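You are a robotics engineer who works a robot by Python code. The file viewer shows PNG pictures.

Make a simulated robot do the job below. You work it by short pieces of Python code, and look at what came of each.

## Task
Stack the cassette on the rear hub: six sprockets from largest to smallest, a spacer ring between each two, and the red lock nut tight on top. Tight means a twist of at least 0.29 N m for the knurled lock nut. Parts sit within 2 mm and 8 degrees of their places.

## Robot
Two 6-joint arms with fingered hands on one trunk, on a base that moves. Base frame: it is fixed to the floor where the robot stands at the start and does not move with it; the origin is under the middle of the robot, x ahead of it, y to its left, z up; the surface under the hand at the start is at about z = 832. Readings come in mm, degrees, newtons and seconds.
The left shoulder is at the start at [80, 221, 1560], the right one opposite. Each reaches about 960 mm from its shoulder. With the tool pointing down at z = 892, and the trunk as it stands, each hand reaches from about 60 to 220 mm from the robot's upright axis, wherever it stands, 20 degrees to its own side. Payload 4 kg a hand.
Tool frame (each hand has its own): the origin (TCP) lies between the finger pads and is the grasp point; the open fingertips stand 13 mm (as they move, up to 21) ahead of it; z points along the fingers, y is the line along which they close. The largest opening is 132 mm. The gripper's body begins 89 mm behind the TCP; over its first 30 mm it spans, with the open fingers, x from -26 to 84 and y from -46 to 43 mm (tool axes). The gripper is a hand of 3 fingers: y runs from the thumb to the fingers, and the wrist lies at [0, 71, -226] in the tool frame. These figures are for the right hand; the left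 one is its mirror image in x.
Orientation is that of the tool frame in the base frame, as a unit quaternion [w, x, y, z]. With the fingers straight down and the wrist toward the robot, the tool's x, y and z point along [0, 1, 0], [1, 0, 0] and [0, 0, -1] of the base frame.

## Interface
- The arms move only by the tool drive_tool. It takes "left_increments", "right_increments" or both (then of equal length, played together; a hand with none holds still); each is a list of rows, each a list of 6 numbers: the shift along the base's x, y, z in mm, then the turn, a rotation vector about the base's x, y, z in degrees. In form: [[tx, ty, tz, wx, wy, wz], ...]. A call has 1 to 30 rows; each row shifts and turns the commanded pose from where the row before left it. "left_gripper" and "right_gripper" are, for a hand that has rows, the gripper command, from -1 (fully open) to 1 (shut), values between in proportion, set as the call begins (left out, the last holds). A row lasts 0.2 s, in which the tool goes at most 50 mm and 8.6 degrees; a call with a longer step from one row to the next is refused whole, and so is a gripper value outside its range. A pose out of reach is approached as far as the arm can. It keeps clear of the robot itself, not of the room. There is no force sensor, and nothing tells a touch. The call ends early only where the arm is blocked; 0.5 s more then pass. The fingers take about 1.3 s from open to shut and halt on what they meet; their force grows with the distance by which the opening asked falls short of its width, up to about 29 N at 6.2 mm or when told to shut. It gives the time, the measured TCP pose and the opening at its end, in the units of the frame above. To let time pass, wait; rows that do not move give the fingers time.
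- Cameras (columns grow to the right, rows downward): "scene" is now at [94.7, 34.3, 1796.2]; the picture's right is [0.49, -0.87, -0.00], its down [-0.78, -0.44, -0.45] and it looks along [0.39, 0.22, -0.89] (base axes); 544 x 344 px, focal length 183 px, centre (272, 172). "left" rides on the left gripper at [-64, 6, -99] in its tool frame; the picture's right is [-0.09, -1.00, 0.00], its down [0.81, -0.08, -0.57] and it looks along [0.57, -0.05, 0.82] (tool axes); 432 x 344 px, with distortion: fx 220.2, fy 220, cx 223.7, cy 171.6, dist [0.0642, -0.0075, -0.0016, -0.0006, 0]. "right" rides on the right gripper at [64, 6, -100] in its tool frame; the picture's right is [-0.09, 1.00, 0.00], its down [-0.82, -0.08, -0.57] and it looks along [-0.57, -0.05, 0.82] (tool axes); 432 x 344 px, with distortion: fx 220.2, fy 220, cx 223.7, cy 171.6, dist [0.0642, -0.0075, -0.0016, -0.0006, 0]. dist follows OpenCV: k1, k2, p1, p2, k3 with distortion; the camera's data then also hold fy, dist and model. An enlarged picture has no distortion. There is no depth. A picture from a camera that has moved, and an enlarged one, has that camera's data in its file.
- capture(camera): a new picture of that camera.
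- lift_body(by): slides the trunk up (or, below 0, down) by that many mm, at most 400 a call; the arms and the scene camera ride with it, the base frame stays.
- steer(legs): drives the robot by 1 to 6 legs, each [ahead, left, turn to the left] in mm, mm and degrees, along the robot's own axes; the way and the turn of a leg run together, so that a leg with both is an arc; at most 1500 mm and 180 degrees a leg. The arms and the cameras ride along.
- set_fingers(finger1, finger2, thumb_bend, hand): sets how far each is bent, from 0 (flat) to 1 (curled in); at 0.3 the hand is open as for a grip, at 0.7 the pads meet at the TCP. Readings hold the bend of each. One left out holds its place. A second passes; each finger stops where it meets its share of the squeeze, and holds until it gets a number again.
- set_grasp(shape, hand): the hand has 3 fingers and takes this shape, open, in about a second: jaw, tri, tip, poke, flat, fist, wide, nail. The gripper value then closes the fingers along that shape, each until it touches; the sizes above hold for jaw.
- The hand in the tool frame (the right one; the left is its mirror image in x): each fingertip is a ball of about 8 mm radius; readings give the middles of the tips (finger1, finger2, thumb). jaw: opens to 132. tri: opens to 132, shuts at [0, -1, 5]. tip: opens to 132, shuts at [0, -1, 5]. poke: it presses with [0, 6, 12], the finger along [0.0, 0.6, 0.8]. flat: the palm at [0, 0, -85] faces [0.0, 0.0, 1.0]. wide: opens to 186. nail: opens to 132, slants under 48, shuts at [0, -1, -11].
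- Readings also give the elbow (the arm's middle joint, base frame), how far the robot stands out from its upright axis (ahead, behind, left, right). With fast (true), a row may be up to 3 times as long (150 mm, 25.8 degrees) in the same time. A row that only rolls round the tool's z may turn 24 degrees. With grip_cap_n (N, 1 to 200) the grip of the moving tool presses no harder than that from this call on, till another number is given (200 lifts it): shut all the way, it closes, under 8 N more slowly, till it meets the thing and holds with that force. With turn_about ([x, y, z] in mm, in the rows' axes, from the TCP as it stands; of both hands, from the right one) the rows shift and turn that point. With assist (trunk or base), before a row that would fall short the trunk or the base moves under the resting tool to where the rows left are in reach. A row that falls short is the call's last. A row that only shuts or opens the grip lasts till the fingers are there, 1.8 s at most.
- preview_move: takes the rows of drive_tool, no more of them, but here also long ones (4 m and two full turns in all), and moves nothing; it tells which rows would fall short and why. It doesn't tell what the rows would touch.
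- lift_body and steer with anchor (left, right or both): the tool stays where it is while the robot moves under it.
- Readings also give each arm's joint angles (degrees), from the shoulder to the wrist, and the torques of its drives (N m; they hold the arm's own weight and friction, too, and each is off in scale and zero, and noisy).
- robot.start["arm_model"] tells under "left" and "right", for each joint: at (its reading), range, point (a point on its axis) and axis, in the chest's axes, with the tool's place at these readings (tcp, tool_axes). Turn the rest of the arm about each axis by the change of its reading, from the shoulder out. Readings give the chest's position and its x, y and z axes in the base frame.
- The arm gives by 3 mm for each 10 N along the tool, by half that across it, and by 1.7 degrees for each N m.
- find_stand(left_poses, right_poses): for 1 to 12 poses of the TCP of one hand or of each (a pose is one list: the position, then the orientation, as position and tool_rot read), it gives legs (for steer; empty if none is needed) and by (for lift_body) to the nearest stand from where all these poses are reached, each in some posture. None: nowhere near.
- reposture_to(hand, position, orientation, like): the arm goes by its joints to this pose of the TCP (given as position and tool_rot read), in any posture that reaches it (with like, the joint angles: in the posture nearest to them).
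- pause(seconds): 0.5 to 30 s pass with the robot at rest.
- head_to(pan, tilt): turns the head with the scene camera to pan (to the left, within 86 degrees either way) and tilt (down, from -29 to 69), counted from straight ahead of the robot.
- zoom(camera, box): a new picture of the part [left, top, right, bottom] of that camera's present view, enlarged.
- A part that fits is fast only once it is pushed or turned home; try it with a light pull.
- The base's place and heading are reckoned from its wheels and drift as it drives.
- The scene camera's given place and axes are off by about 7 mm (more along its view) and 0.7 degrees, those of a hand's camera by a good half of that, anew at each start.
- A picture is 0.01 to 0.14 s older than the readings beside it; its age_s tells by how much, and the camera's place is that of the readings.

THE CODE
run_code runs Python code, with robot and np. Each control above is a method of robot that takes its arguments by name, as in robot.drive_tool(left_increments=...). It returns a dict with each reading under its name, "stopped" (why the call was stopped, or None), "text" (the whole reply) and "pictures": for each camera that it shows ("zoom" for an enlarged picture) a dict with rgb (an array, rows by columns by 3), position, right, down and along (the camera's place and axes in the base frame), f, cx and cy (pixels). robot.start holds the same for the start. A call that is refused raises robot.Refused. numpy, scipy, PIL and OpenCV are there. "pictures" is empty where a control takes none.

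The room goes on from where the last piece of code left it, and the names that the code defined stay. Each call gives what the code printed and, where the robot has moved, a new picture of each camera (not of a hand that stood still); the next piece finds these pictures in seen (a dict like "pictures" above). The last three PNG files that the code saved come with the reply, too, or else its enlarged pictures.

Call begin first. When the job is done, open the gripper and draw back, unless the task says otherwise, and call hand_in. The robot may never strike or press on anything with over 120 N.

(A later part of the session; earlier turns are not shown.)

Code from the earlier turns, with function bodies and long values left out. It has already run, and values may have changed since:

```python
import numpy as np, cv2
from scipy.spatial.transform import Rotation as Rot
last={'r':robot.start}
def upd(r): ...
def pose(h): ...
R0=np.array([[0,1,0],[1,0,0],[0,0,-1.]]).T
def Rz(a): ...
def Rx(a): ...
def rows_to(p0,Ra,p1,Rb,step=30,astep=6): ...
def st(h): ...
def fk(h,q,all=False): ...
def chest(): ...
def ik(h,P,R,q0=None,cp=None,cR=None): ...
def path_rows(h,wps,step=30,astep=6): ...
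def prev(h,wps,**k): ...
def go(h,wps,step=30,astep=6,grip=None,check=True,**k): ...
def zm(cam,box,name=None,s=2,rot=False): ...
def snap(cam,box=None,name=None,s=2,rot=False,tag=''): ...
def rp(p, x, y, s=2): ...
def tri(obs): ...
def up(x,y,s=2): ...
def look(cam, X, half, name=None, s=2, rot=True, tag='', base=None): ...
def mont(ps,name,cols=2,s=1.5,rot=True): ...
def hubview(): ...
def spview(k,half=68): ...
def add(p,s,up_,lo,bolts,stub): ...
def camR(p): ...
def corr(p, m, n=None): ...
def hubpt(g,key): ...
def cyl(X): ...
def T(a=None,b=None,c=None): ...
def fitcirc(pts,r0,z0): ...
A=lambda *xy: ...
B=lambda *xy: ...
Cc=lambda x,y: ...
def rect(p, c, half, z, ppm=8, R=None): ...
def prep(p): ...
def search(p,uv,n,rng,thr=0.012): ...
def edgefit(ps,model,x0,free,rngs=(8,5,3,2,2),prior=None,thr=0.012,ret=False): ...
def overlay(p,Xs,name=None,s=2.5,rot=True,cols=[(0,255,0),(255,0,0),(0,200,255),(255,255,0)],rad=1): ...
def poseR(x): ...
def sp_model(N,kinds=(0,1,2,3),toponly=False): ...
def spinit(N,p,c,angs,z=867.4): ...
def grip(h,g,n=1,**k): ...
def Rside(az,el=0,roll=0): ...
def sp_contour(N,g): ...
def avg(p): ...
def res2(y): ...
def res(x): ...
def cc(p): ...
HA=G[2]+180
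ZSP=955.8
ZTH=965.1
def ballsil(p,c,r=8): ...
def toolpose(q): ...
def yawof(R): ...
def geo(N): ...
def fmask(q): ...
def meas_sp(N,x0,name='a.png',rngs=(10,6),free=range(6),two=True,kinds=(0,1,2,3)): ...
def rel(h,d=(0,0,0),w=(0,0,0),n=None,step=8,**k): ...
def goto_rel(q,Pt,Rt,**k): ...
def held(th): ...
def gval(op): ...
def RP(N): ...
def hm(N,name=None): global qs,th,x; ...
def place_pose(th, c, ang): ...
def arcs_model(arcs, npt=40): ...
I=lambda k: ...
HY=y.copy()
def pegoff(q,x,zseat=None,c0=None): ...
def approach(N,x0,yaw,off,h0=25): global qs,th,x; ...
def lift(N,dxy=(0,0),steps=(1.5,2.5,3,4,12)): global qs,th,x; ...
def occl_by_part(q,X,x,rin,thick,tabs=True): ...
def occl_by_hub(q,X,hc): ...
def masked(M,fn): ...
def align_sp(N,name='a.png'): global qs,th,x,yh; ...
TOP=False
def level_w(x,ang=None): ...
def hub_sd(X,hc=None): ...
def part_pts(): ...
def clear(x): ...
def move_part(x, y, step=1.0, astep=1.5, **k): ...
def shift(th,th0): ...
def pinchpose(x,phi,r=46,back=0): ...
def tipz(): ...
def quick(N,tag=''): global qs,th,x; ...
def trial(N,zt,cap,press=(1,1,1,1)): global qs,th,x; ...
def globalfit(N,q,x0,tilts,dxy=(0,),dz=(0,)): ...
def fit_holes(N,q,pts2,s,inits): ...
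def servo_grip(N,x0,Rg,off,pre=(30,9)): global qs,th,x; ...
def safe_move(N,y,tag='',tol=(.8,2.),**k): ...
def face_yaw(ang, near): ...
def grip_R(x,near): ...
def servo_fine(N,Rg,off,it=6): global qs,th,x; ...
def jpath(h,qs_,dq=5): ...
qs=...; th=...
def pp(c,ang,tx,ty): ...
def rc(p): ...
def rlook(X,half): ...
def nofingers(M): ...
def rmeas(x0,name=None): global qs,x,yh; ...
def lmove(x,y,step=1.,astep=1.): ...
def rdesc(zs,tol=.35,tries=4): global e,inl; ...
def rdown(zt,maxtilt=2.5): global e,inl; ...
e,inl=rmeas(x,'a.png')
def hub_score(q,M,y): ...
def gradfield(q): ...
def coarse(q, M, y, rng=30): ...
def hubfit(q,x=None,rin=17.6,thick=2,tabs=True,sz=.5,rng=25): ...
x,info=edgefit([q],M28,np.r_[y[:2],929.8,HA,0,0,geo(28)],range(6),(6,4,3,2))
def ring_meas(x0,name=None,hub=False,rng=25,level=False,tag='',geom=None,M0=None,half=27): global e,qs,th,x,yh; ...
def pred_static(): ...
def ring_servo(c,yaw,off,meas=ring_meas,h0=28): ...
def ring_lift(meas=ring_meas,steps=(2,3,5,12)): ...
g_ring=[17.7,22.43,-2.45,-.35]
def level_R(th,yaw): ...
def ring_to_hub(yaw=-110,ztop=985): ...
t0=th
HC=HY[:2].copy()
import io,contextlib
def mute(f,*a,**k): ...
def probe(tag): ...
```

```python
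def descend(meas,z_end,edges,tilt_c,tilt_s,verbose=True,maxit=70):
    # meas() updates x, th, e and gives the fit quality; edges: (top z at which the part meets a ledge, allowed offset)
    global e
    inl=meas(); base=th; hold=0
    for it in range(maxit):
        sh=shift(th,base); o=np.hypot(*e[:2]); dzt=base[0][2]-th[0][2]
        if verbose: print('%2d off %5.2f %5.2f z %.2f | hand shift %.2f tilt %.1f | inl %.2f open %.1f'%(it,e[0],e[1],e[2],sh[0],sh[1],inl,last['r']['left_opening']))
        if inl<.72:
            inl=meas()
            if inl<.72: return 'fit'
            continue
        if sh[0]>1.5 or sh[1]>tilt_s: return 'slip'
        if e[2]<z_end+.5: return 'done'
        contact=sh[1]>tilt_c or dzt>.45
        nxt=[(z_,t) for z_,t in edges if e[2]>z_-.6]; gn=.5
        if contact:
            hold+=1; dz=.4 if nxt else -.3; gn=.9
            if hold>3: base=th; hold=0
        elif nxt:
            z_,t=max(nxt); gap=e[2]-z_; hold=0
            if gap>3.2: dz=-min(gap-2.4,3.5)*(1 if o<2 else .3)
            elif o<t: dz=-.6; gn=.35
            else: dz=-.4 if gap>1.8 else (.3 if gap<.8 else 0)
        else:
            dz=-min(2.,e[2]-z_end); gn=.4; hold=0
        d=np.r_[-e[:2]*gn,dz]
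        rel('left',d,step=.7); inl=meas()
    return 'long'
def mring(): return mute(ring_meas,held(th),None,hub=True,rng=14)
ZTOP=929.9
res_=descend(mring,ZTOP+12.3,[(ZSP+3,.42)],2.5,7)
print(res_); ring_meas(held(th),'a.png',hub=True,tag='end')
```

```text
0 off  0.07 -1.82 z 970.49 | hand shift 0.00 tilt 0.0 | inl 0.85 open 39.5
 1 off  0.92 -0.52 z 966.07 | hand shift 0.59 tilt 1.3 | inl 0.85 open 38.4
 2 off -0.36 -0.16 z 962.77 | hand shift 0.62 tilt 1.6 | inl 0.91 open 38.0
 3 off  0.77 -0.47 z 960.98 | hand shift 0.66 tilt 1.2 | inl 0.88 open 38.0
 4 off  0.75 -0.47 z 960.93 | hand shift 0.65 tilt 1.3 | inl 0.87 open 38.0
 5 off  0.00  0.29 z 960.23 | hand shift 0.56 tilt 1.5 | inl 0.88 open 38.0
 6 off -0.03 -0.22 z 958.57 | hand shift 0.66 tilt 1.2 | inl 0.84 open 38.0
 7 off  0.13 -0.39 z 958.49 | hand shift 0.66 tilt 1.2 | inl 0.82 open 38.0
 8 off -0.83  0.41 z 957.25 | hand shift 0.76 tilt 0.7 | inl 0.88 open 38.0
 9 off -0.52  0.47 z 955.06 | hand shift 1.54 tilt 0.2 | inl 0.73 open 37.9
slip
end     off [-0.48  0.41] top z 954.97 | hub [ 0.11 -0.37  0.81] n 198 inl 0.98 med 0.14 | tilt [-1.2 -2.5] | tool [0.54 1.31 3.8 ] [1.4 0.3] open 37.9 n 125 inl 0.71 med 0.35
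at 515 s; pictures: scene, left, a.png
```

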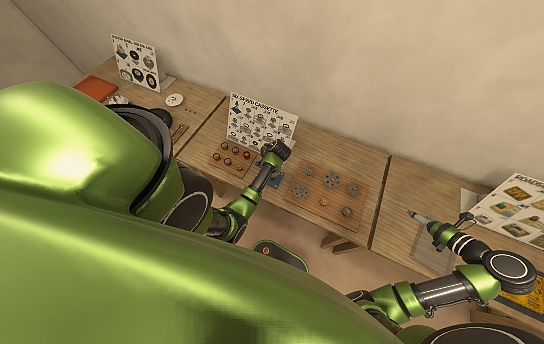

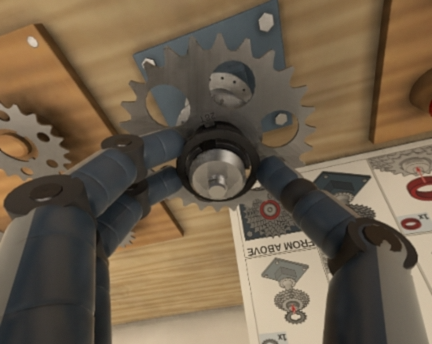

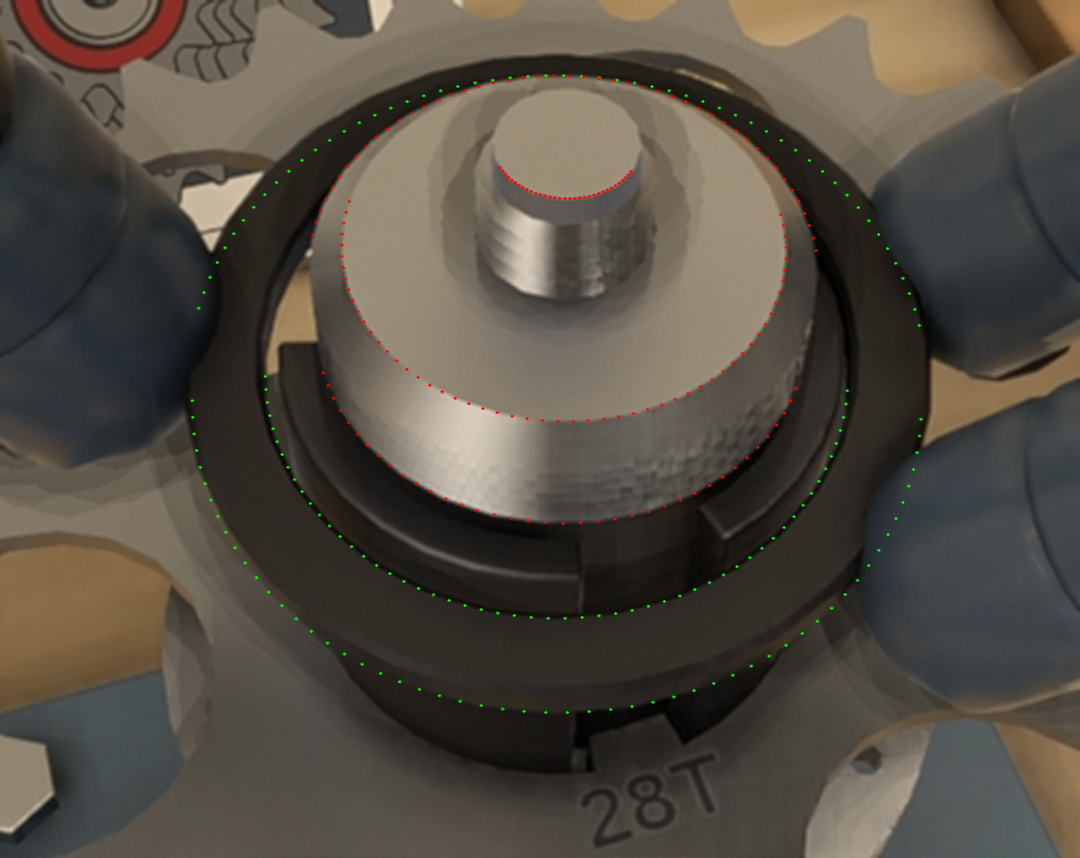

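```python
TH_R=(np.array([.25,.8,2.7]),th[1])
def hub_only(thh,rin=17.7,thick=3,tabs=False):
    global e,yh,qs
    xx=held(thh); q=cc(look('left',HY[:3]+[0,0,-4],26)); P,R=toolpose(q); c=P+R@thh[0]; xx[:3]=c
    yh,hi,M=hubfit(q,xx,rin,thick,tabs); e=c-yh[:3]+[0,0,ZTH]; qs=[q]
    return float(hi.split()[3])
def slide_down(thh,z_end,w0):
    inl=hub_only(thh)
    for k in range(20):
        print('   off %5.2f %5.2f z %.2f inl %.2f open %.1f'%(*e,inl,last['r']['left_opening']))
        if inl<.8 or last['r']['left_opening']<w0: return False
        if e[2]<z_end+.6: return True
        rel('left',np.r_[-e[:2]*.4,-min(3,e[2]-z_end)],step=1); inl=hub_only(thh)
ok=slide_down(TH_R,ZTOP+12.3,36.8)
pa=look('left',np.r_[HC,945],32)
grip('left',gval(50),1); upd(robot.pause(seconds=.6))
pb=look('left',np.r_[HC,945],32)
rel('left',[0,0,25],step=5)
pc=look('left',np.r_[HC,940],32)
mont([pa,pb,pc],'a.png',3,1.45)
```

```text
off -0.62  1.00 z 956.06 inl 0.99 open 37.9
   off  0.60  0.40 z 951.65 inl 0.96 open 37.9
   off -0.37  0.61 z 948.22 inl 0.97 open 37.9
   off -0.44  0.14 z 946.15 inl 0.92 open 38.1
   off -0.57 -0.18 z 942.96 inl 0.95 open 39.3
   off -0.62 -0.09 z 942.62 inl 0.95 open 39.3
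0.24242424242424243 open 49.2 [[-11.2, 32.1, 4.5], [11.9, 33.6, 5.9], [-0.2, -33.4, 3.5]] [0.55, 0.55, 0.55]
at 523 s; pictures: scene, left, a.png
```

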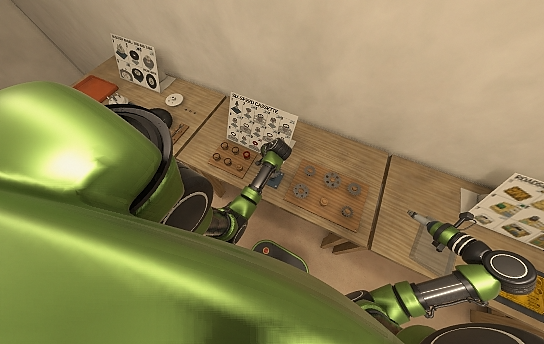

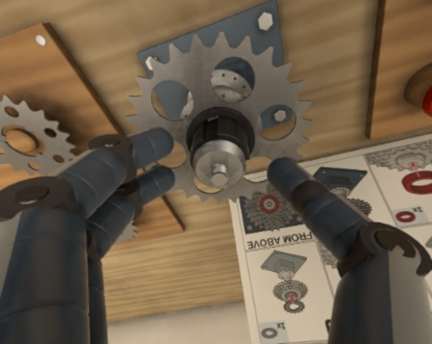

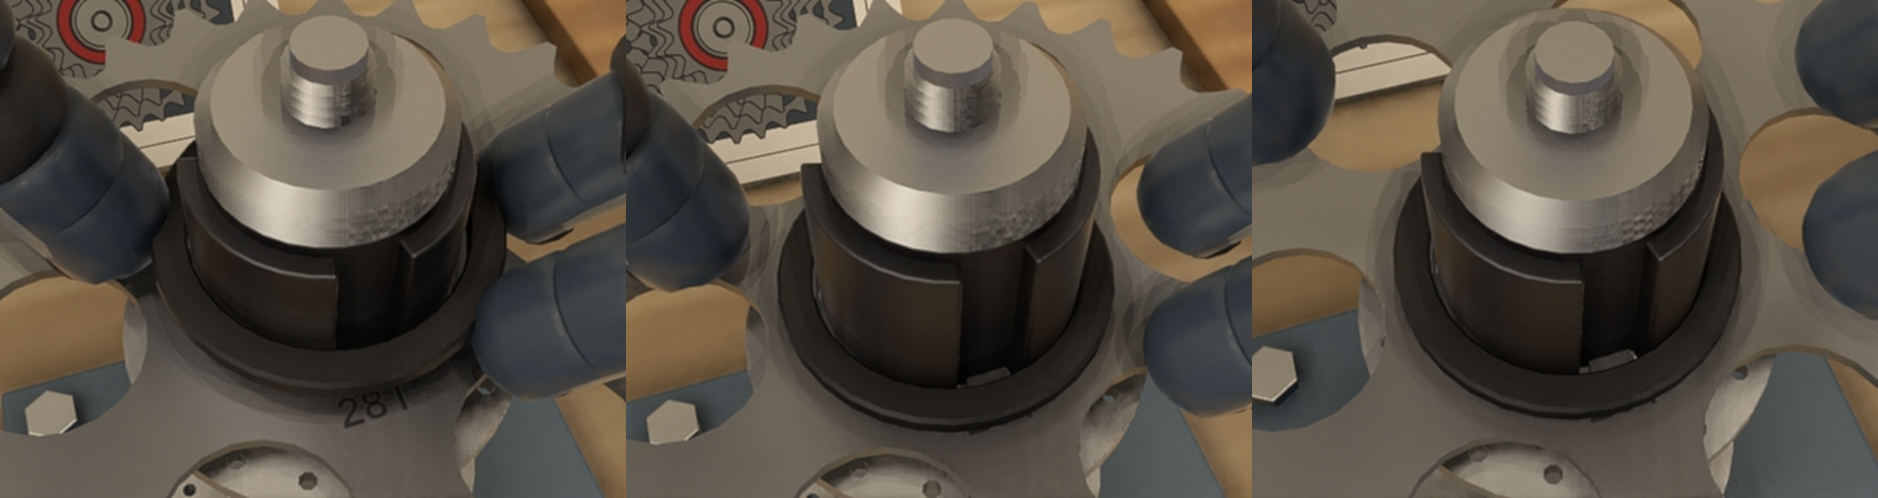

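```python
RMn=arcs_model([(I(7),I(8),-85,85),(I(7),I(9),97,130),(I(7),I(9),230,263)],60)
def check_ring(ztop,name=None):
    q=fmask(cc(look('left',np.r_[HC,(ztop+965)/2],33))); yh,hi,Mh=hubfit(q,rng=30)
    M=masked(RMn,lambda p,X:occl_by_hub(p,X,yh[:3]))
    y,info=edgefit([q],M,np.r_[yh[:2],ztop+yh[2]-ZTH,0,0,0,g_ring],[0,1],(7,4,3,2))
    print('ring at assumed top %.1f: offset'%ztop,(y[:2]-yh[:2]).round(2),info,'| hub',(yh[:3]-HY[:3]).round(2),hi)
    if name:
        X,_,ok,_=M(y,q,None); overlay(q,[X[ok],Mh(yh,q,None)[0]],name,2,rad=.9)
check_ring(ZTOP+3,'b.png')
r=go('left',[([485,330,1090],Rz(-120)@R0)],step=20)
if r is None: r=go('left',[([485,330,1060],Rz(-125)@R0)],step=20)
p0,R_=pose('left'); r=go('left',[([500,230,p0[2]],Rz(-130)@R0)],step=20)
r=upd(robot.lift_body(by=-100)); st('left'); print(chest()[0])
for P,yaw in [([633,66,866],-80),([633,66,940],-80),([492,388,1005],-131),([492,388,1005],-120),([492,388,940],-131),([640,-65,866],-45),([497,-75,866],-65),([627,200,866],-25),([528,740,866],-75)]:
    q_,e_=ik('left',P,Rz(yaw)@R0); print(P,yaw,q_.round(),round(e_,1))
```

```text
ring at assumed top 932.9: offset [0.65 0.22] n 66 inl 0.82 med 0.22 | hub [-0.29  0.69  0.04] n 193 inl 0.97 med 0.13
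left t 528.7 p [500.5 228.7 994.8] z [ 0.001  0.004 -1.   ] y [-0.641 -0.767 -0.004] open 50.0 q [-23.3, 6.8, 0.0, 111.4, -39.0, -101.3, -120.8]
[   6.2  110.4 1459.1]
[633, 66, 866] -80 [-31.  54.   0.  12. -29. -90. -43.] 21.4
[633, 66, 940] -80 [ -31.   57.    0.   19.  -30. -102.  -49.] 0.0
[492, 388, 1005] -131 [   0.    2.    0.  119.  -29.  -92. -140.] 0.0
[492, 388, 1005] -120 [  -1.    4.    0.  117.  -34.  -97. -131.] 0.0
[492, 388, 940] -131 [   0.   -1.    0.  111.  -29.  -82. -135.] 0.0
[640, -65, 866] -45 [-36.  57.   0.  12.  -6. -92.  -8.] 79.6
[497, -75, 866] -65 [ -47.   54.    0.   12.  -12. -101.  -17.] 16.2
[627, 200, 866] -25 [ -15.   54.    0.   12.   -7. -104.  -10.] 6.9
[528, 740, 866] -75 [  36.   34.    0.   48.  -39.  -71. -102.] 0.0
at 529 s; pictures: scene, right, left, b.png
```

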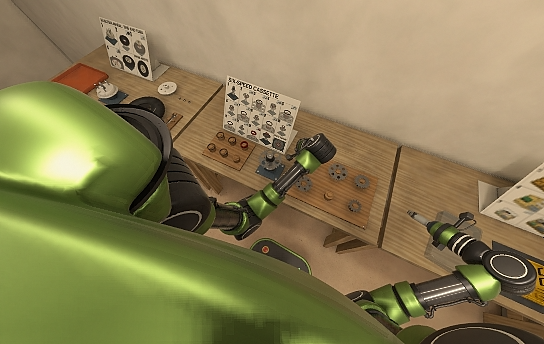

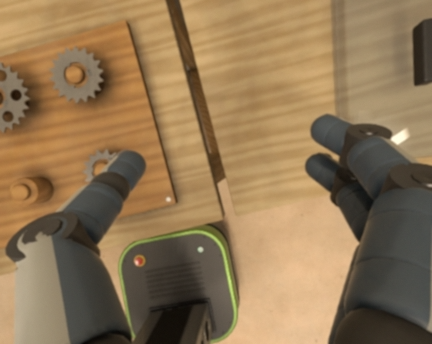

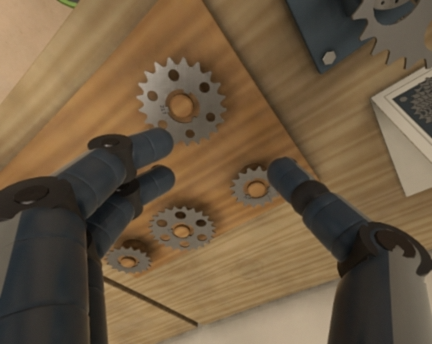

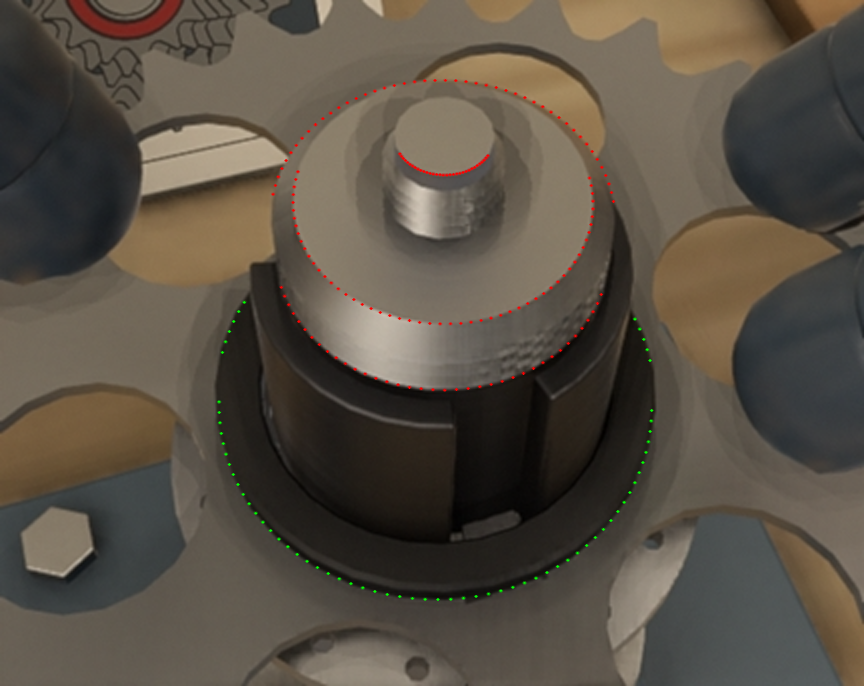

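```python
print(last['r']['text'][:1500])
cp0,cR0=chest(); print(cp0,cR0.round(3))
SP={24:(633.2,66.2,-124.9),21:(485.5,192,-115.1),18:(638,-63,-90),16:(626.5,201,-69.3),14:(497,-75,-110)}
q_now=np.array(last['r']['left_joint angles'])
def reach(P,yaw,dx,dy,dz):
    q,err=ik('left',P,Rz(yaw)@R0,q_now,cp0+[dx,dy,dz],cR0); return err,q
for by in (113.6,60,10,-40):
  for dz in (0,-40):
    s='y %4d dz %d: '%(by,dz)
    for N,(a,b,l) in SP.items():
        yw=face_yaw(l,-85); 
        s+=' %d@%d: %.0f/%.0f |'%(N,yw,reach([a,b,865],yw,0,by-113.6,dz)[0],reach([a,b,930],yw,0,by-113.6,dz)[0])
    s+=' hub: '+' '.join('%.0f/%.0f'%(reach([494,387,942],yw,0,by-113.6,dz)[0],reach([494,387,1005],yw,0,by-113.6,dz)[0]) for yw in (-101,-131,-161))
    print(s)
```

```text
t: 528.7
left_position: [500.5, 228.7, 994.8]
left_tool_rot: [-0.002, 0.94, -0.341, 0.0]
left_opening: 50.0
left_shape: jaw
left_bend: [0.55, 0.55, 0.55]
left_fingertips: [[-12.2, 33.1, 5.1], [11.9, 33.6, 5.9], [-0.4, -34.4, 3.8]]
left_joint angles: [-23.3, 6.8, 0.0, 111.4, -39.0, -101.3, -120.8]
left_joint torques: [-1.26, 8.39, -0.73, 8.37, -0.23, 0.05, 0.4]
left_elbow: [157.0, 303.3, 1096.1]
right_position: [472.1, -258.9, 1048.4]
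right_tool_rot: [0.0, 0.954, -0.062, 0.292]
right_opening: 92.2
right_shape: jaw
right_bend: [0.42, 0.42, 0.42]
right_fingertips: [[11.8, 53.3, 4.5], [-12.3, 54.4, 5.2], [-0.1, -55.4, 3.9]]
right_joint angles: [40.2, -3.0, 0.0, 125.3, 57.0, -109.3, 71.5]
right_joint torques: [1.41, 5.59, 0.76, 6.58, 0.39, 0.71, 0.29]
right_elbow: [100.0, -123.5, 1084.7]
trunk travel left (down, up): [-712.0, 128.0]
robot x, y, heading: [5.1, 113.6, 0.3]
stands out: [551.0, 290.0, 314.0, 498.0]
chest position: [6.2, 110.4, 1459.1]
chest axes: [[1.0, 0.0054, -0.0016], [-0.0054, 1.0, 0.0006], [0.0016, -0.0006, 1.0]]
head pan, tilt: [29.4, 62.9]
[   6.2  110.4 1459.1] [[ 1.    -0.005  0.002]
 [ 0.005  1.    -0.001]
 [-0.002  0.001  1.   ]]
y  113 dz 0:  24@-79: 22/2 | 21@-70: 21/53 | 18@-75: 70/51 | 16@-84: 0/0 | 14@-95: 5/0 | hub: 0/0 0/0 0/0
y  113 dz -40:  24@-79: 9/0 | 21@-70: 41/71 | 18@-75: 58/41 | 16@-84: 0/0 | 14@-95: 0/16 | hub: 0/0 0/0 0/0
y   60 dz 0:  24@-79: 7/0 | 21@-70: 12/43 | 18@-75: 51/32 | 16@-84: 0/0 | 14@-95: 0/11 | hub: 0/0 0/0 8/11
y   60 dz -40:  24@-79: 0/0 | 21@-70: 31/60 | 18@-75: 39/22 | 16@-84: 0/0 | 14@-95: 0/35 | hub: 0/0 0/0 10/14
y   10 dz 0:  24@-79: 0/0 | 21@-70: 0/31 | 18@-75: 35/15 | 16@-84: 0/0 | 14@-95: 0/18 | hub: 0/0 0/0 28/31
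y   10 dz -40:  24@-79: 0/2 | 21@-70: 19/48 | 18@-75: 22/5 | 16@-84: 0/0 | 14@-95: 3/38 | hub: 0/0 0/0 30/33
y  -40 dz 0:  24@-79: 0/0 | 21@-70: 0/17 | 18@-75: 20/0 | 16@-84: 0/0 | 14@-95: 0/17 | hub: 0/0 0/0 46/50
y  -40 dz -40:  24@-79: 0/0 | 21@-70: 6/34 | 18@-75: 7/0 | 16@-84: 0/0 | 14@-95: 5/37 | hub: 0/0 0/0 48/52
at 529 s; pictures: none, as the robot has not moved
```

```python
r=upd(robot.steer(legs=[[0,-103,-0.3]])); print(r['robot x, y, heading'],r['stopped'],r['left_position'],r['right_position'])
N=24
grip('left',gval(125),2,grip_cap_n=10)
Rg=Rz(-79.9)@R0@Rx(-.5)
r=go('left',[([620,75,960],Rz(-90)@R0),([633.2,66.2,905],Rg)],step=16,astep=5); assert r is not None
x,th,qs=meas_sp(24,np.r_[633.2,66.2,862.4,-124.9,0,0],'a.png',rngs=(20,12,6))
```

```text
[0.5, 3.8, -0.1] None [501.3, 119.7, 993.6] [469.6, -368.6, 1048.5]
-0.893939393939394 open 123.8 [[-11.0, 70.3, 4.9], [12.1, 70.0, 5.5], [0.8, -71.8, 3.8]] [0.32, 0.32, 0.33]
sp 24 [ 633.16   63.99  861.61 -125.14    0.03   -0.16] n 753 inl 0.94 med 0.15 | in tool [ 0.67  2.8  40.5 ] normal [ 0.007 -0.004  1.   ] yaw -80.0
at 535 s; pictures: scene, right, left, a.png
```

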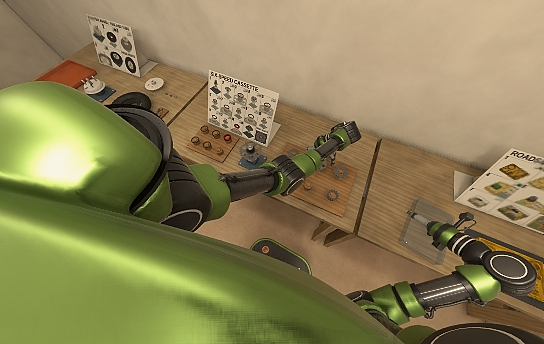

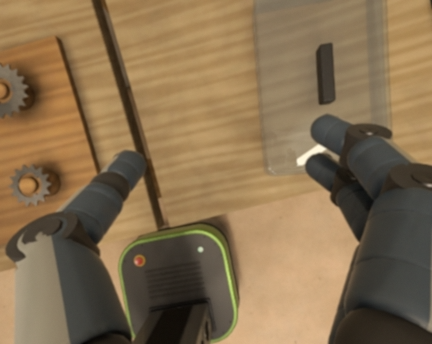

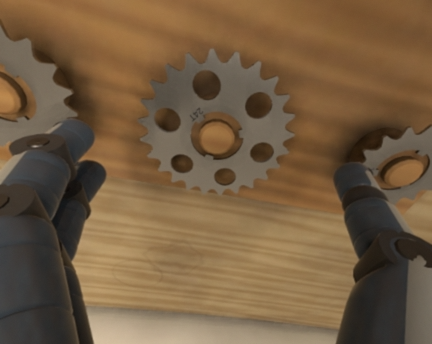

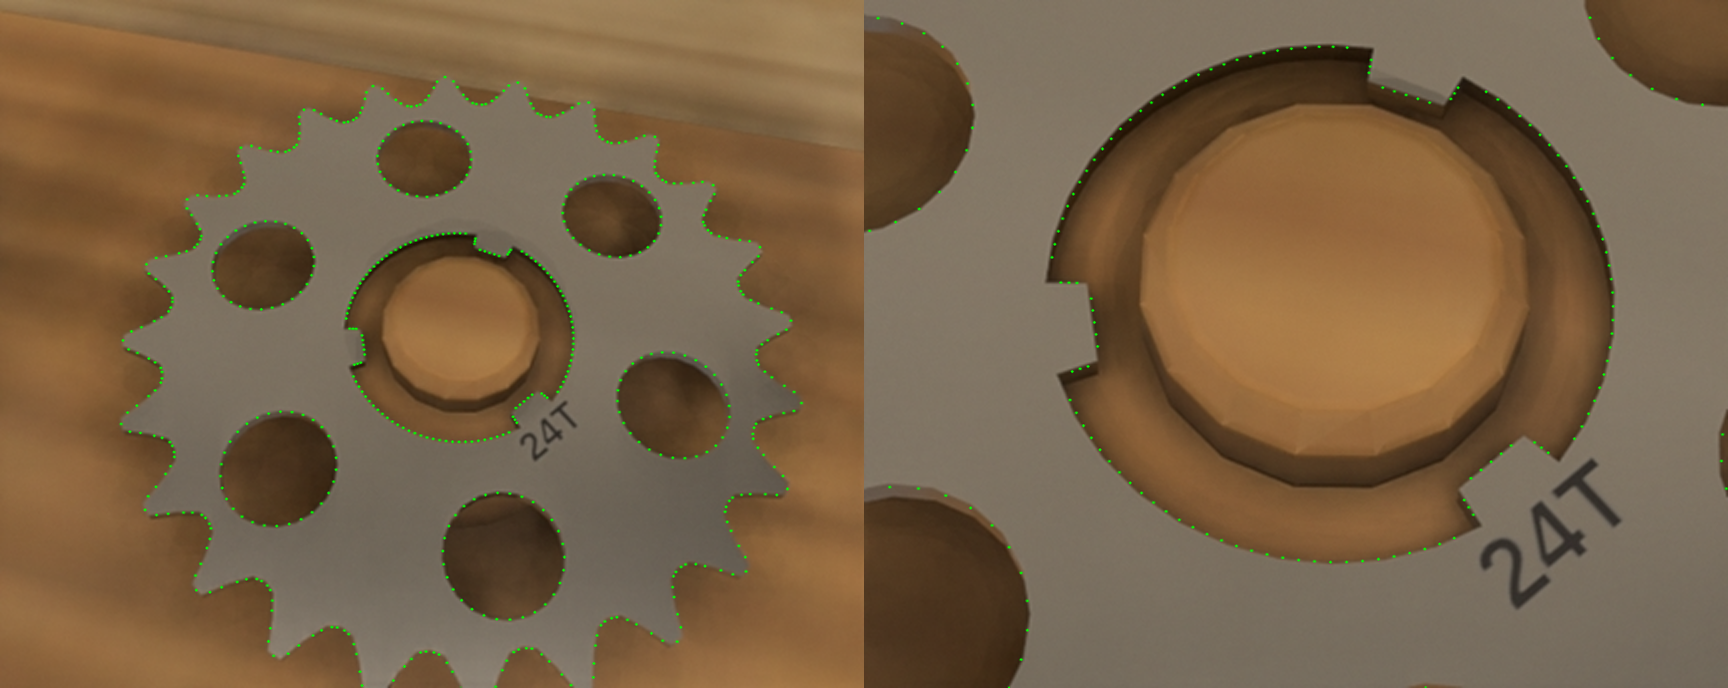

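```python
grip('left',gval(113),2,grip_cap_n=10)
Rg=grip_R(x,-80); off=np.array([.4,.5,3.15])
goto_rel(qs[0],x[:3]-Rg@off+[0,0,14],Rg,step=6)
x,th,qs=meas_sp(24,x,None,rngs=(12,6),two=False)
Rg=grip_R(x,-80)
print(servo_fine(24,Rg,off,8))
x,th,qs=meas_sp(24,x,'a.png'); pg=pegoff(qs[1],x)
```

```text
-0.7121212121212122 open 113.2 [[-11.8, 65.0, 5.3], [12.1, 64.2, 5.1], [-0.4, -66.2, 3.8]] [0.36, 0.36, 0.36]
yaw -80.1
 move [  0.51  -2.38 -23.35] [-0.2  -0.45 -0.15]
sp 24 [ 633.07   63.81  861.55 -125.13    0.05   -0.09] n 603 inl 0.98 med 0.14 | in tool [-1.48  1.29 19.87] normal [-0.003 -0.008  1.   ] yaw -80.0
yaw -80.1
servo      z 862.5 | finger side 2.56 thumb side 1.72 roll -0.2 | xy [ 0.63 -0.39] open 113.2 inl 0.98
servo      z 862.7 | finger side 3.91 thumb side 2.87 roll 0.3 | xy [0.78 0.65] open 113.2 inl 0.99
True
sp 24 [ 633.73   63.91  862.78 -125.12   -0.01   -0.08] n 772 inl 0.94 med 0.18 | in tool [0.76 0.64 3.32] normal [ 0.006 -0.011  1.   ] yaw -80.5
   peg [633.24  63.6  862.78] n 40 inl 0.88 med 0.37 part-peg [0.49 0.31]
at 541 s; pictures: scene, left, a.png
```

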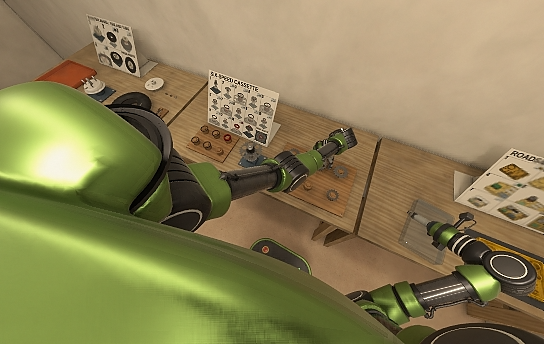

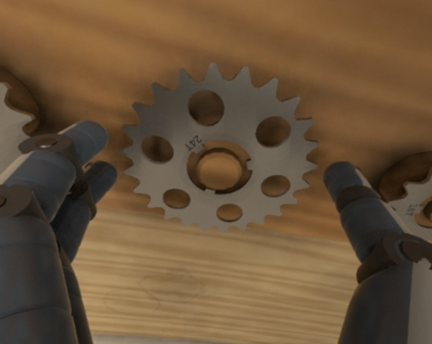

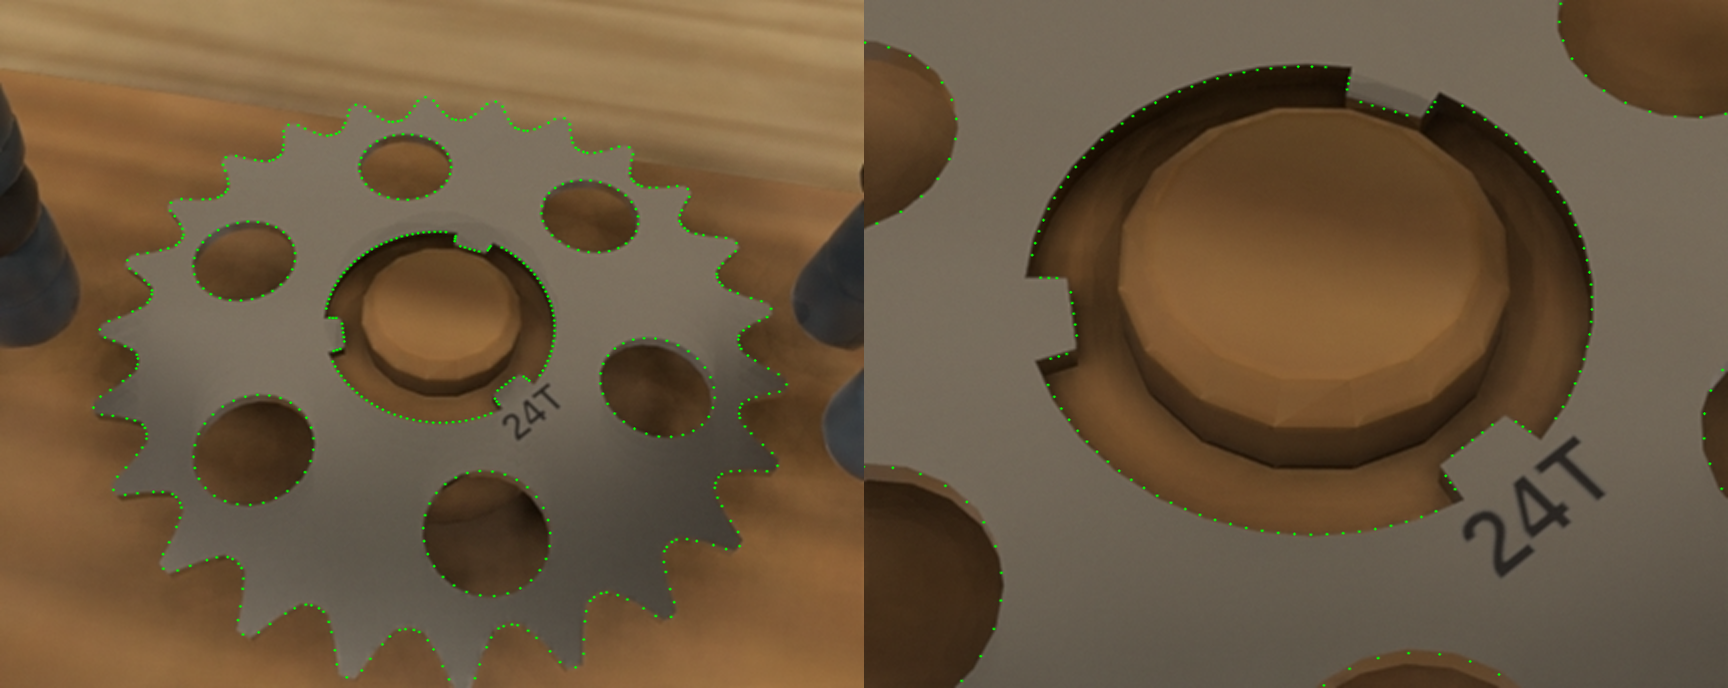

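```python
def sp_close(N):
    grip('left',gval(2*RP(N)+4),2,grip_cap_n=10); upd(robot.pause(seconds=.5)); quick(N,'pre')
    grip('left',gval(2*RP(N)-8),2,grip_cap_n=10); upd(robot.pause(seconds=.6)); return quick(N,'closed')
sp_close(24)
hm(24,'a.png'); pg=pegoff(qs[1],x,pg[2],pg[:2]); th0=th
```

```text
-0.5348254425661052 open 99.4 [[-11.9, 58.6, 4.6], [12.2, 58.4, 4.4], [0.2, -60.1, 4.3]] [0.39, 0.4, 0.4]
pre        z 862.7 | finger side 3.79 thumb side 2.76 roll 0.3 | xy [0.88 0.58] open 100.5 inl 0.99
-0.3530072607479233 open 93.4 [[-11.9, 54.9, 6.7], [12.6, 55.2, 6.1], [-0.9, -54.6, 3.6]] [0.41, 0.41, 0.43]
closed     z 862.8 | finger side 3.45 thumb side 2.83 roll 0.3 | xy [0.92 0.1 ] open 92.5 inl 0.99
sp 24 [ 633.66   64.36  862.83 -125.16   -0.23   -0.11] n 738 inl 0.94 med 0.18 | in tool [0.87 0.08 3.07] normal [ 0.006 -0.006  1.   ] yaw -80.5
   open 92.5 [[-11.8, 54.7, 4.9], [12.1, 54.5, 5.0], [-0.9, -54.6, 3.6]]
   peg [633.27  63.57 862.78] n 40 inl 0.90 med 0.35 part-peg [0.38 0.79]
at 545 s; pictures: scene, left, a.png
```

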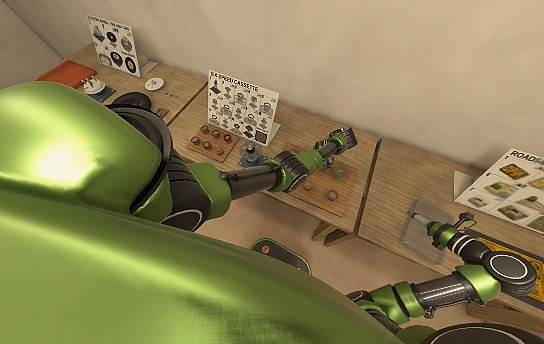

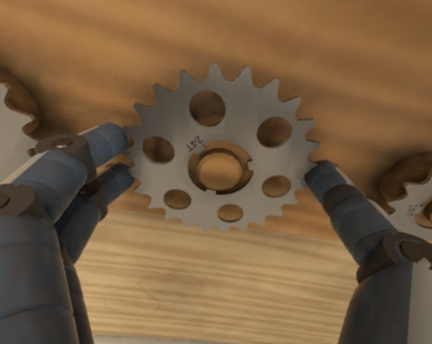

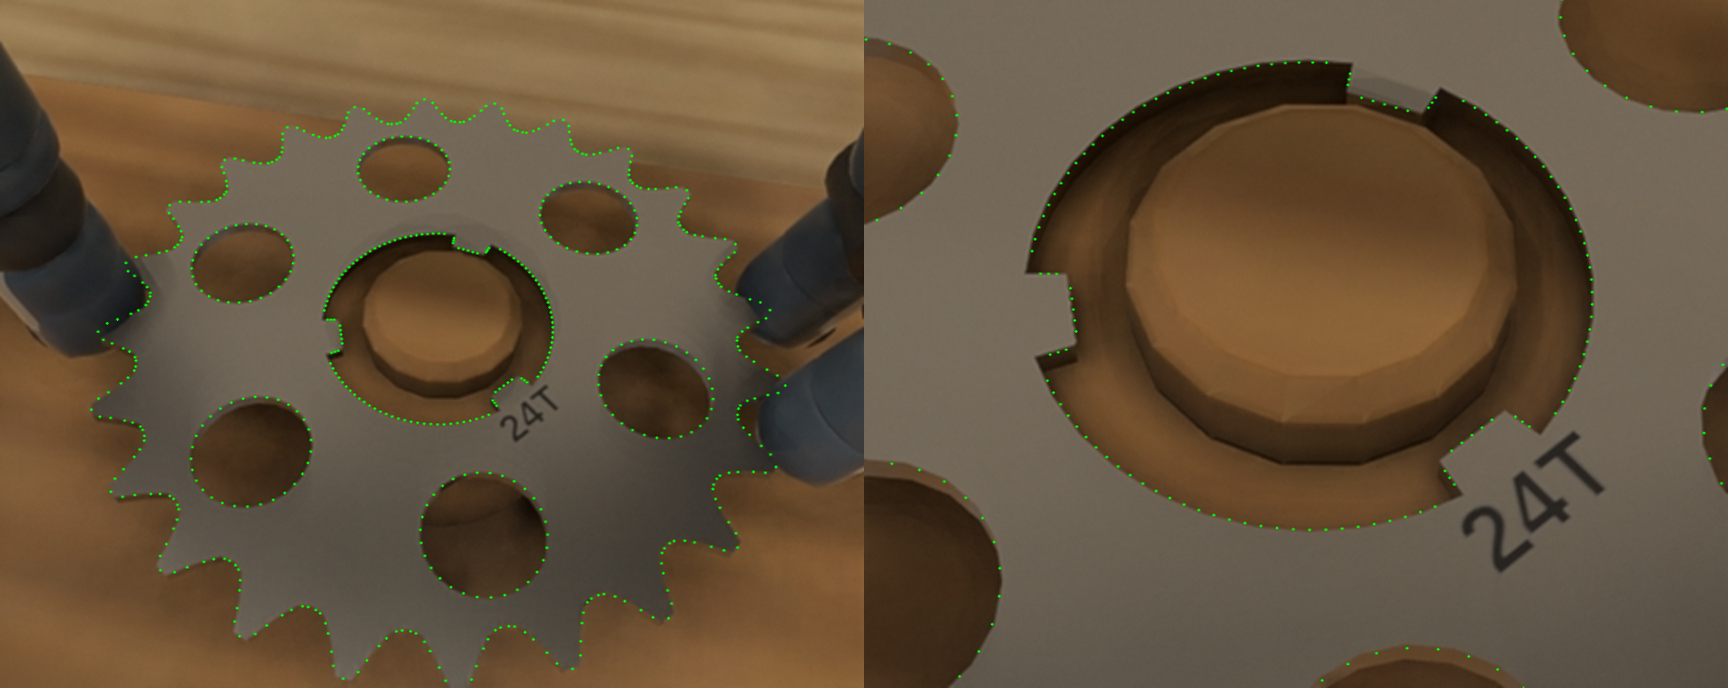

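```python
def sp_lift(N,pg,steps=(1.5,1.5,2,3,4,8)):
    global th0
    th0=th
    for dz in steps:
        d=np.r_[(pg[:2]-x[:2])*.5 if x[2]<872 else [0,0],dz]
        rel('left',d,step=max(.8,dz/4)); inl=quick(N,'lift'); sh=shift(th,th0)
        if inl<.8 or sh[0]>.8 or sh[1]>2: print('STOP',inl,np.round(sh,2)); return False
    return True
print(sp_lift(24,pg))
```

```text
lift       z 863.8 | finger side 3.54 thumb side 3.03 roll 0.2 | xy [0.91 0.01] open 92.5 inl 0.99
lift       z 865.0 | finger side 3.58 thumb side 3.08 roll 0.2 | xy [0.94 0.01] open 92.5 inl 0.99
lift       z 867.7 | finger side 3.57 thumb side 3.08 roll 0.2 | xy [0.95 0.01] open 92.5 inl 0.98
lift       z 870.2 | finger side 3.59 thumb side 3.10 roll 0.2 | xy [0.94 0.01] open 92.5 inl 0.98
lift       z 873.6 | finger side 3.62 thumb side 3.09 roll 0.3 | xy [ 0.97 -0.  ] open 92.5 inl 0.98
lift       z 881.9 | finger side 3.68 thumb side 3.12 roll 0.2 | xy [0.96 0.02] open 92.5 inl 0.99
True
at 551 s; pictures: scene, left, 1426_zoom.png, 1429_zoom.png, 1432_zoom.png
```

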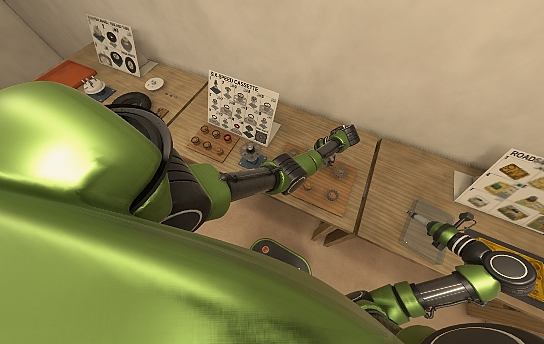

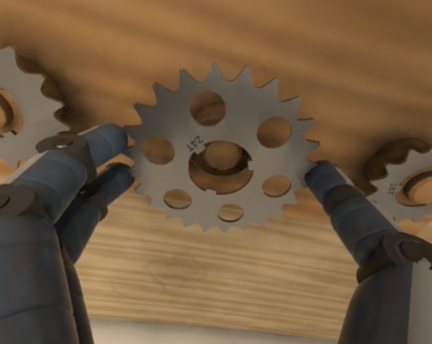

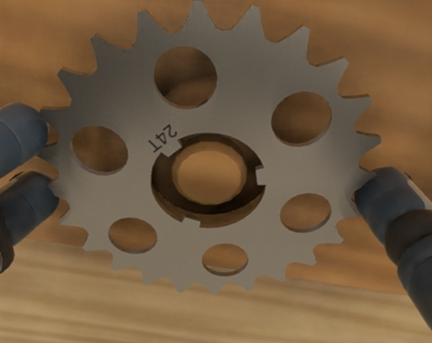

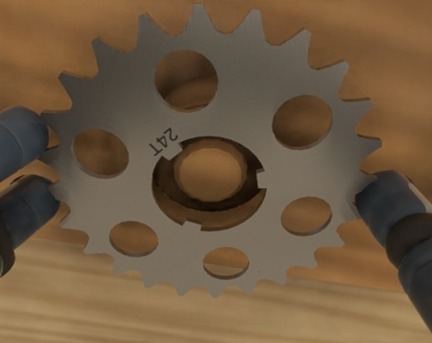

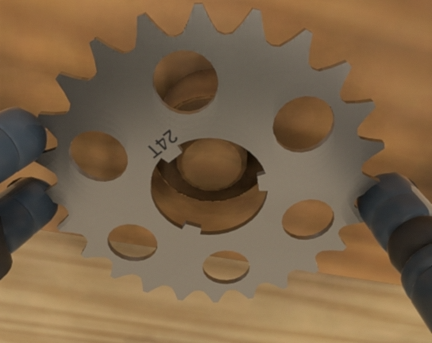

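```python
def sp_to_hub(N,ztop=986,via=None):
    P,R=place_pose(th,np.r_[HY[:2],ztop],HA); p0,R_=pose('left')
    Rm=Rot.from_rotvec(Rot.from_matrix(R@R_.T).as_rotvec()*.6).as_matrix()@R_
    mid=np.r_[p0[:2]*.45+P[:2]*.55,1000] if via is None else via
    W=[(np.r_[p0[:2],925],R_),(mid,Rm),(np.r_[P[:2],1000],R),(P,R)]
    rows=path_rows('left',W,12,3); print(len(rows))
    r=go('left',W,step=12,astep=3); assert r is not None and not r['stopped']
    return quick(N,'at hub')
HY[:2]+=[0,-2.]; HC=HY[:2].copy()
sp_to_hub(24); print(np.round(shift(th,th0),2),x[:6].round(2))
q=cc(look('left',HY[:3],45,'a.png'))
```

```text
37
at hub     z 988.4 | finger side 3.73 thumb side 3.31 roll 0.3 | xy [ 0.99 -0.02] open 92.5 inl 0.89
[0.47 0.13] [ 491.52  384.08  988.41 -176.35   -0.2     0.13]
at 560 s; pictures: scene, left, a.png
```

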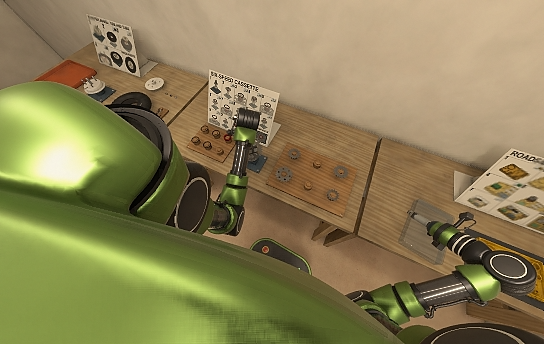

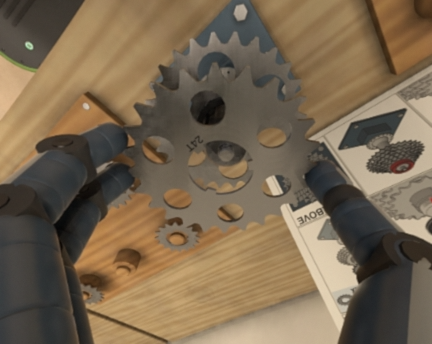

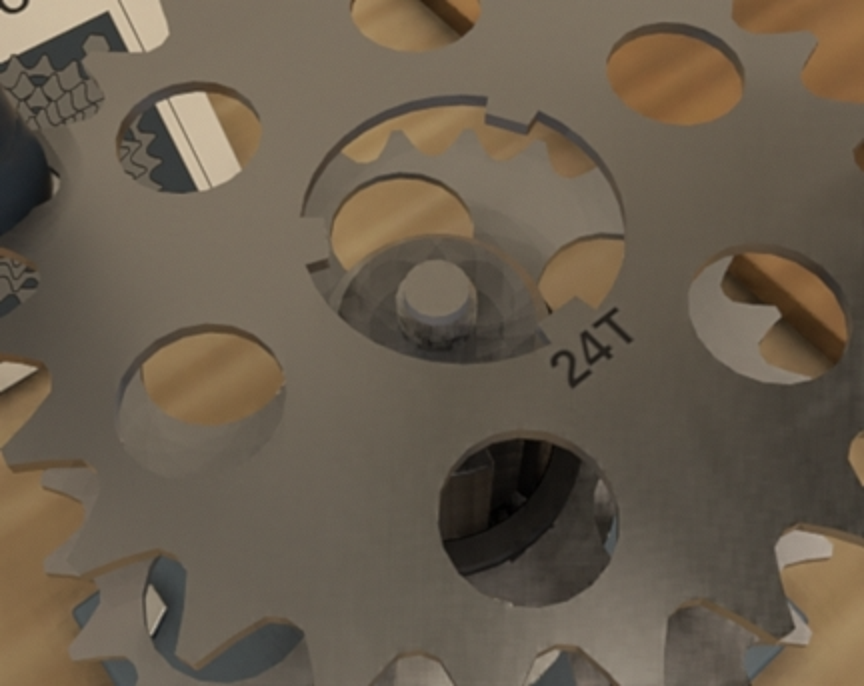

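```python
def msp(N,name=None,pr=False,rng=25):
    global x,th,qs,yh,e
    x0=held(th); Rp=RP(N)
    qs=[fmask(cc(look('left',x0[:3],Rp+6))),fmask(cc(look('left',x0[:3]+[0,0,2],22)))]
    M=masked(sp_model(N,toponly=TOP),lambda p,X:occl_by_hub(p,X,HY[:3]))
    x,info=edgefit(qs[:1],M,np.r_[x0,geo(N)],[0,1,2],(6,4))
    x,info=edgefit(qs,M,x,range(6),(5,3,2,2))
    P,R=toolpose(qs[0]); th=(R.T@(x[:3]-P),R.T@poseR(x))
    yh,hi,HMm=hubfit(qs[1],x,rng=rng)
    e=x[:3]-yh[:3]+[0,0,ZTH]
    if pr or name: print('off',e[:2].round(2),'top z %.2f'%e[2],'ang %.2f'%((x[3]-HA+180)%360-180),'tilt',x[4:6].round(2),'| tool',th[0].round(2),'open',last['r']['left_opening'],'|',info,'| hub',(yh[:3]-HY[:3]).round(2),hi)
    if name:
        def vis(M,x,q): X,_,ok,_=M(x,q,None); return X[ok]
        mont([overlay(q,[vis(M,x,q),vis(HMm,yh,q)],None,2,rad=.8) for q in qs],name,2,2,False)
    return min(float(info.split()[3]),float(hi.split()[3]))
y=np.r_[HY[:2],975.5,HA,0,0]
print(safe_move(24,y,'down',step=3)); print(msp(24,'a.png',rng=35),TOP)
```

```text
down       z 976.2 | finger side 3.71 thumb side 3.38 roll 0.3 | xy [1.05 0.02] open 92.5 inl 0.93
True
off [ 1.29 -1.36] top z 976.77 ang 0.13 tilt [ 0.08 -0.3 ] | tool [ 1.   -0.03  3.47] open 92.5 | n 729 inl 0.81 med 0.29 | hub [-0.06  1.09 -0.53] n 120 inl 0.99 med 0.11
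0.81 False
at 562 s; pictures: scene, left, a.png
```

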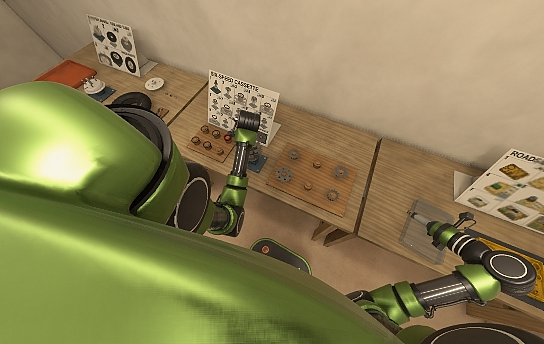

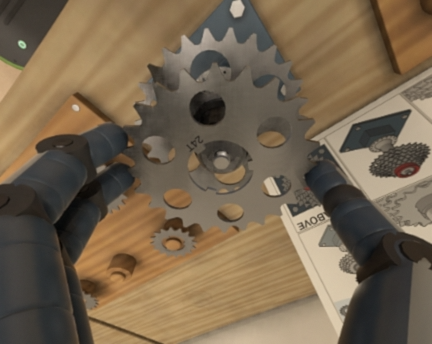

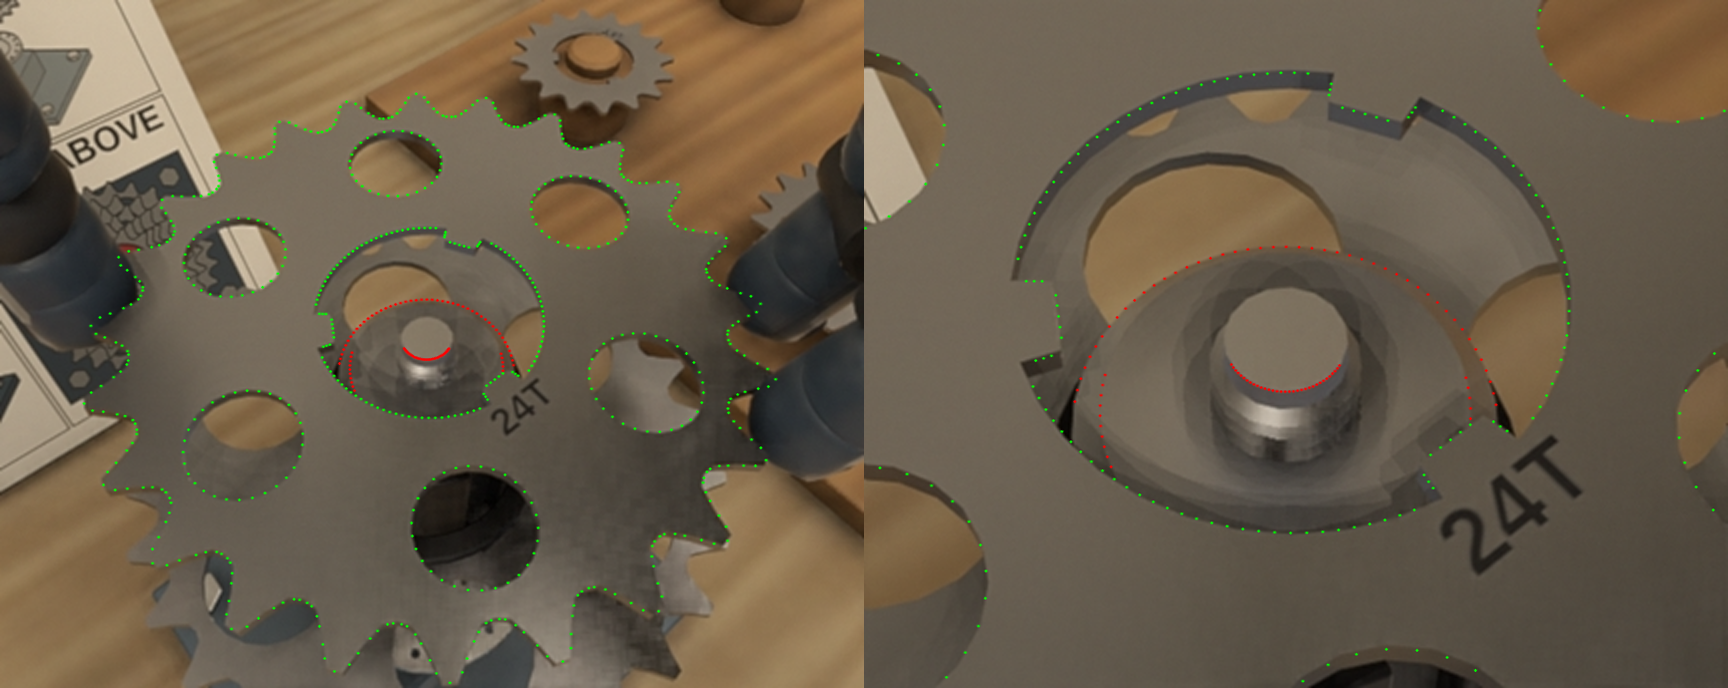

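```python
HY[:2]=yh[:2]; HC=HY[:2].copy()
res=descend(lambda:msp(24),960.5,[(965.1,.35)],.8,2.5,maxit=25); print(res)
msp(24,'a.png')
```

```text
0 off  1.28 -1.41 z 976.76 | hand shift 0.00 tilt 0.0 | inl 0.82 open 92.5
 1 off  1.10 -0.06 z 971.73 | hand shift 0.02 tilt 0.1 | inl 0.85 open 92.5
 2 off  0.06 -0.95 z 968.60 | hand shift 0.03 tilt 0.0 | inl 0.84 open 92.5
 3 off -0.04 -1.21 z 967.25 | hand shift 0.06 tilt 0.1 | inl 0.85 open 92.5
 4 off  0.17 -0.45 z 966.56 | hand shift 0.02 tilt 0.1 | inl 0.84 open 92.5
 5 off -0.12 -0.16 z 966.70 | hand shift 0.02 tilt 0.1 | inl 0.83 open 92.5
 6 off -0.05 -0.07 z 966.85 | hand shift 0.02 tilt 0.1 | inl 0.83 open 92.5
 7 off -0.22  0.21 z 966.21 | hand shift 0.03 tilt 0.1 | inl 0.84 open 92.5
 8 off -0.21 -0.11 z 965.33 | hand shift 0.04 tilt 0.1 | inl 0.82 open 92.5
 9 off -0.14 -0.26 z 965.18 | hand shift 0.05 tilt 0.1 | inl 0.82 open 92.5
10 off -0.42 -0.03 z 964.46 | hand shift 0.05 tilt 0.1 | inl 0.84 open 92.5
11 off  0.38  0.08 z 962.51 | hand shift 0.04 tilt 0.1 | inl 0.85 open 92.5
12 off -0.05  0.51 z 960.90 | hand shift 0.04 tilt 0.1 | inl 0.88 open 92.5
done
off [-0.05  0.51] top z 960.91 ang 0.11 tilt [ 0.1  -0.17] | tool [ 0.99 -0.    3.41] open 92.5 | n 673 inl 0.88 med 0.23 | hub [-0.04  0.28 -0.6 ] n 185 inl 0.91 med 0.17
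at 570 s; pictures: scene, left, a.png
```

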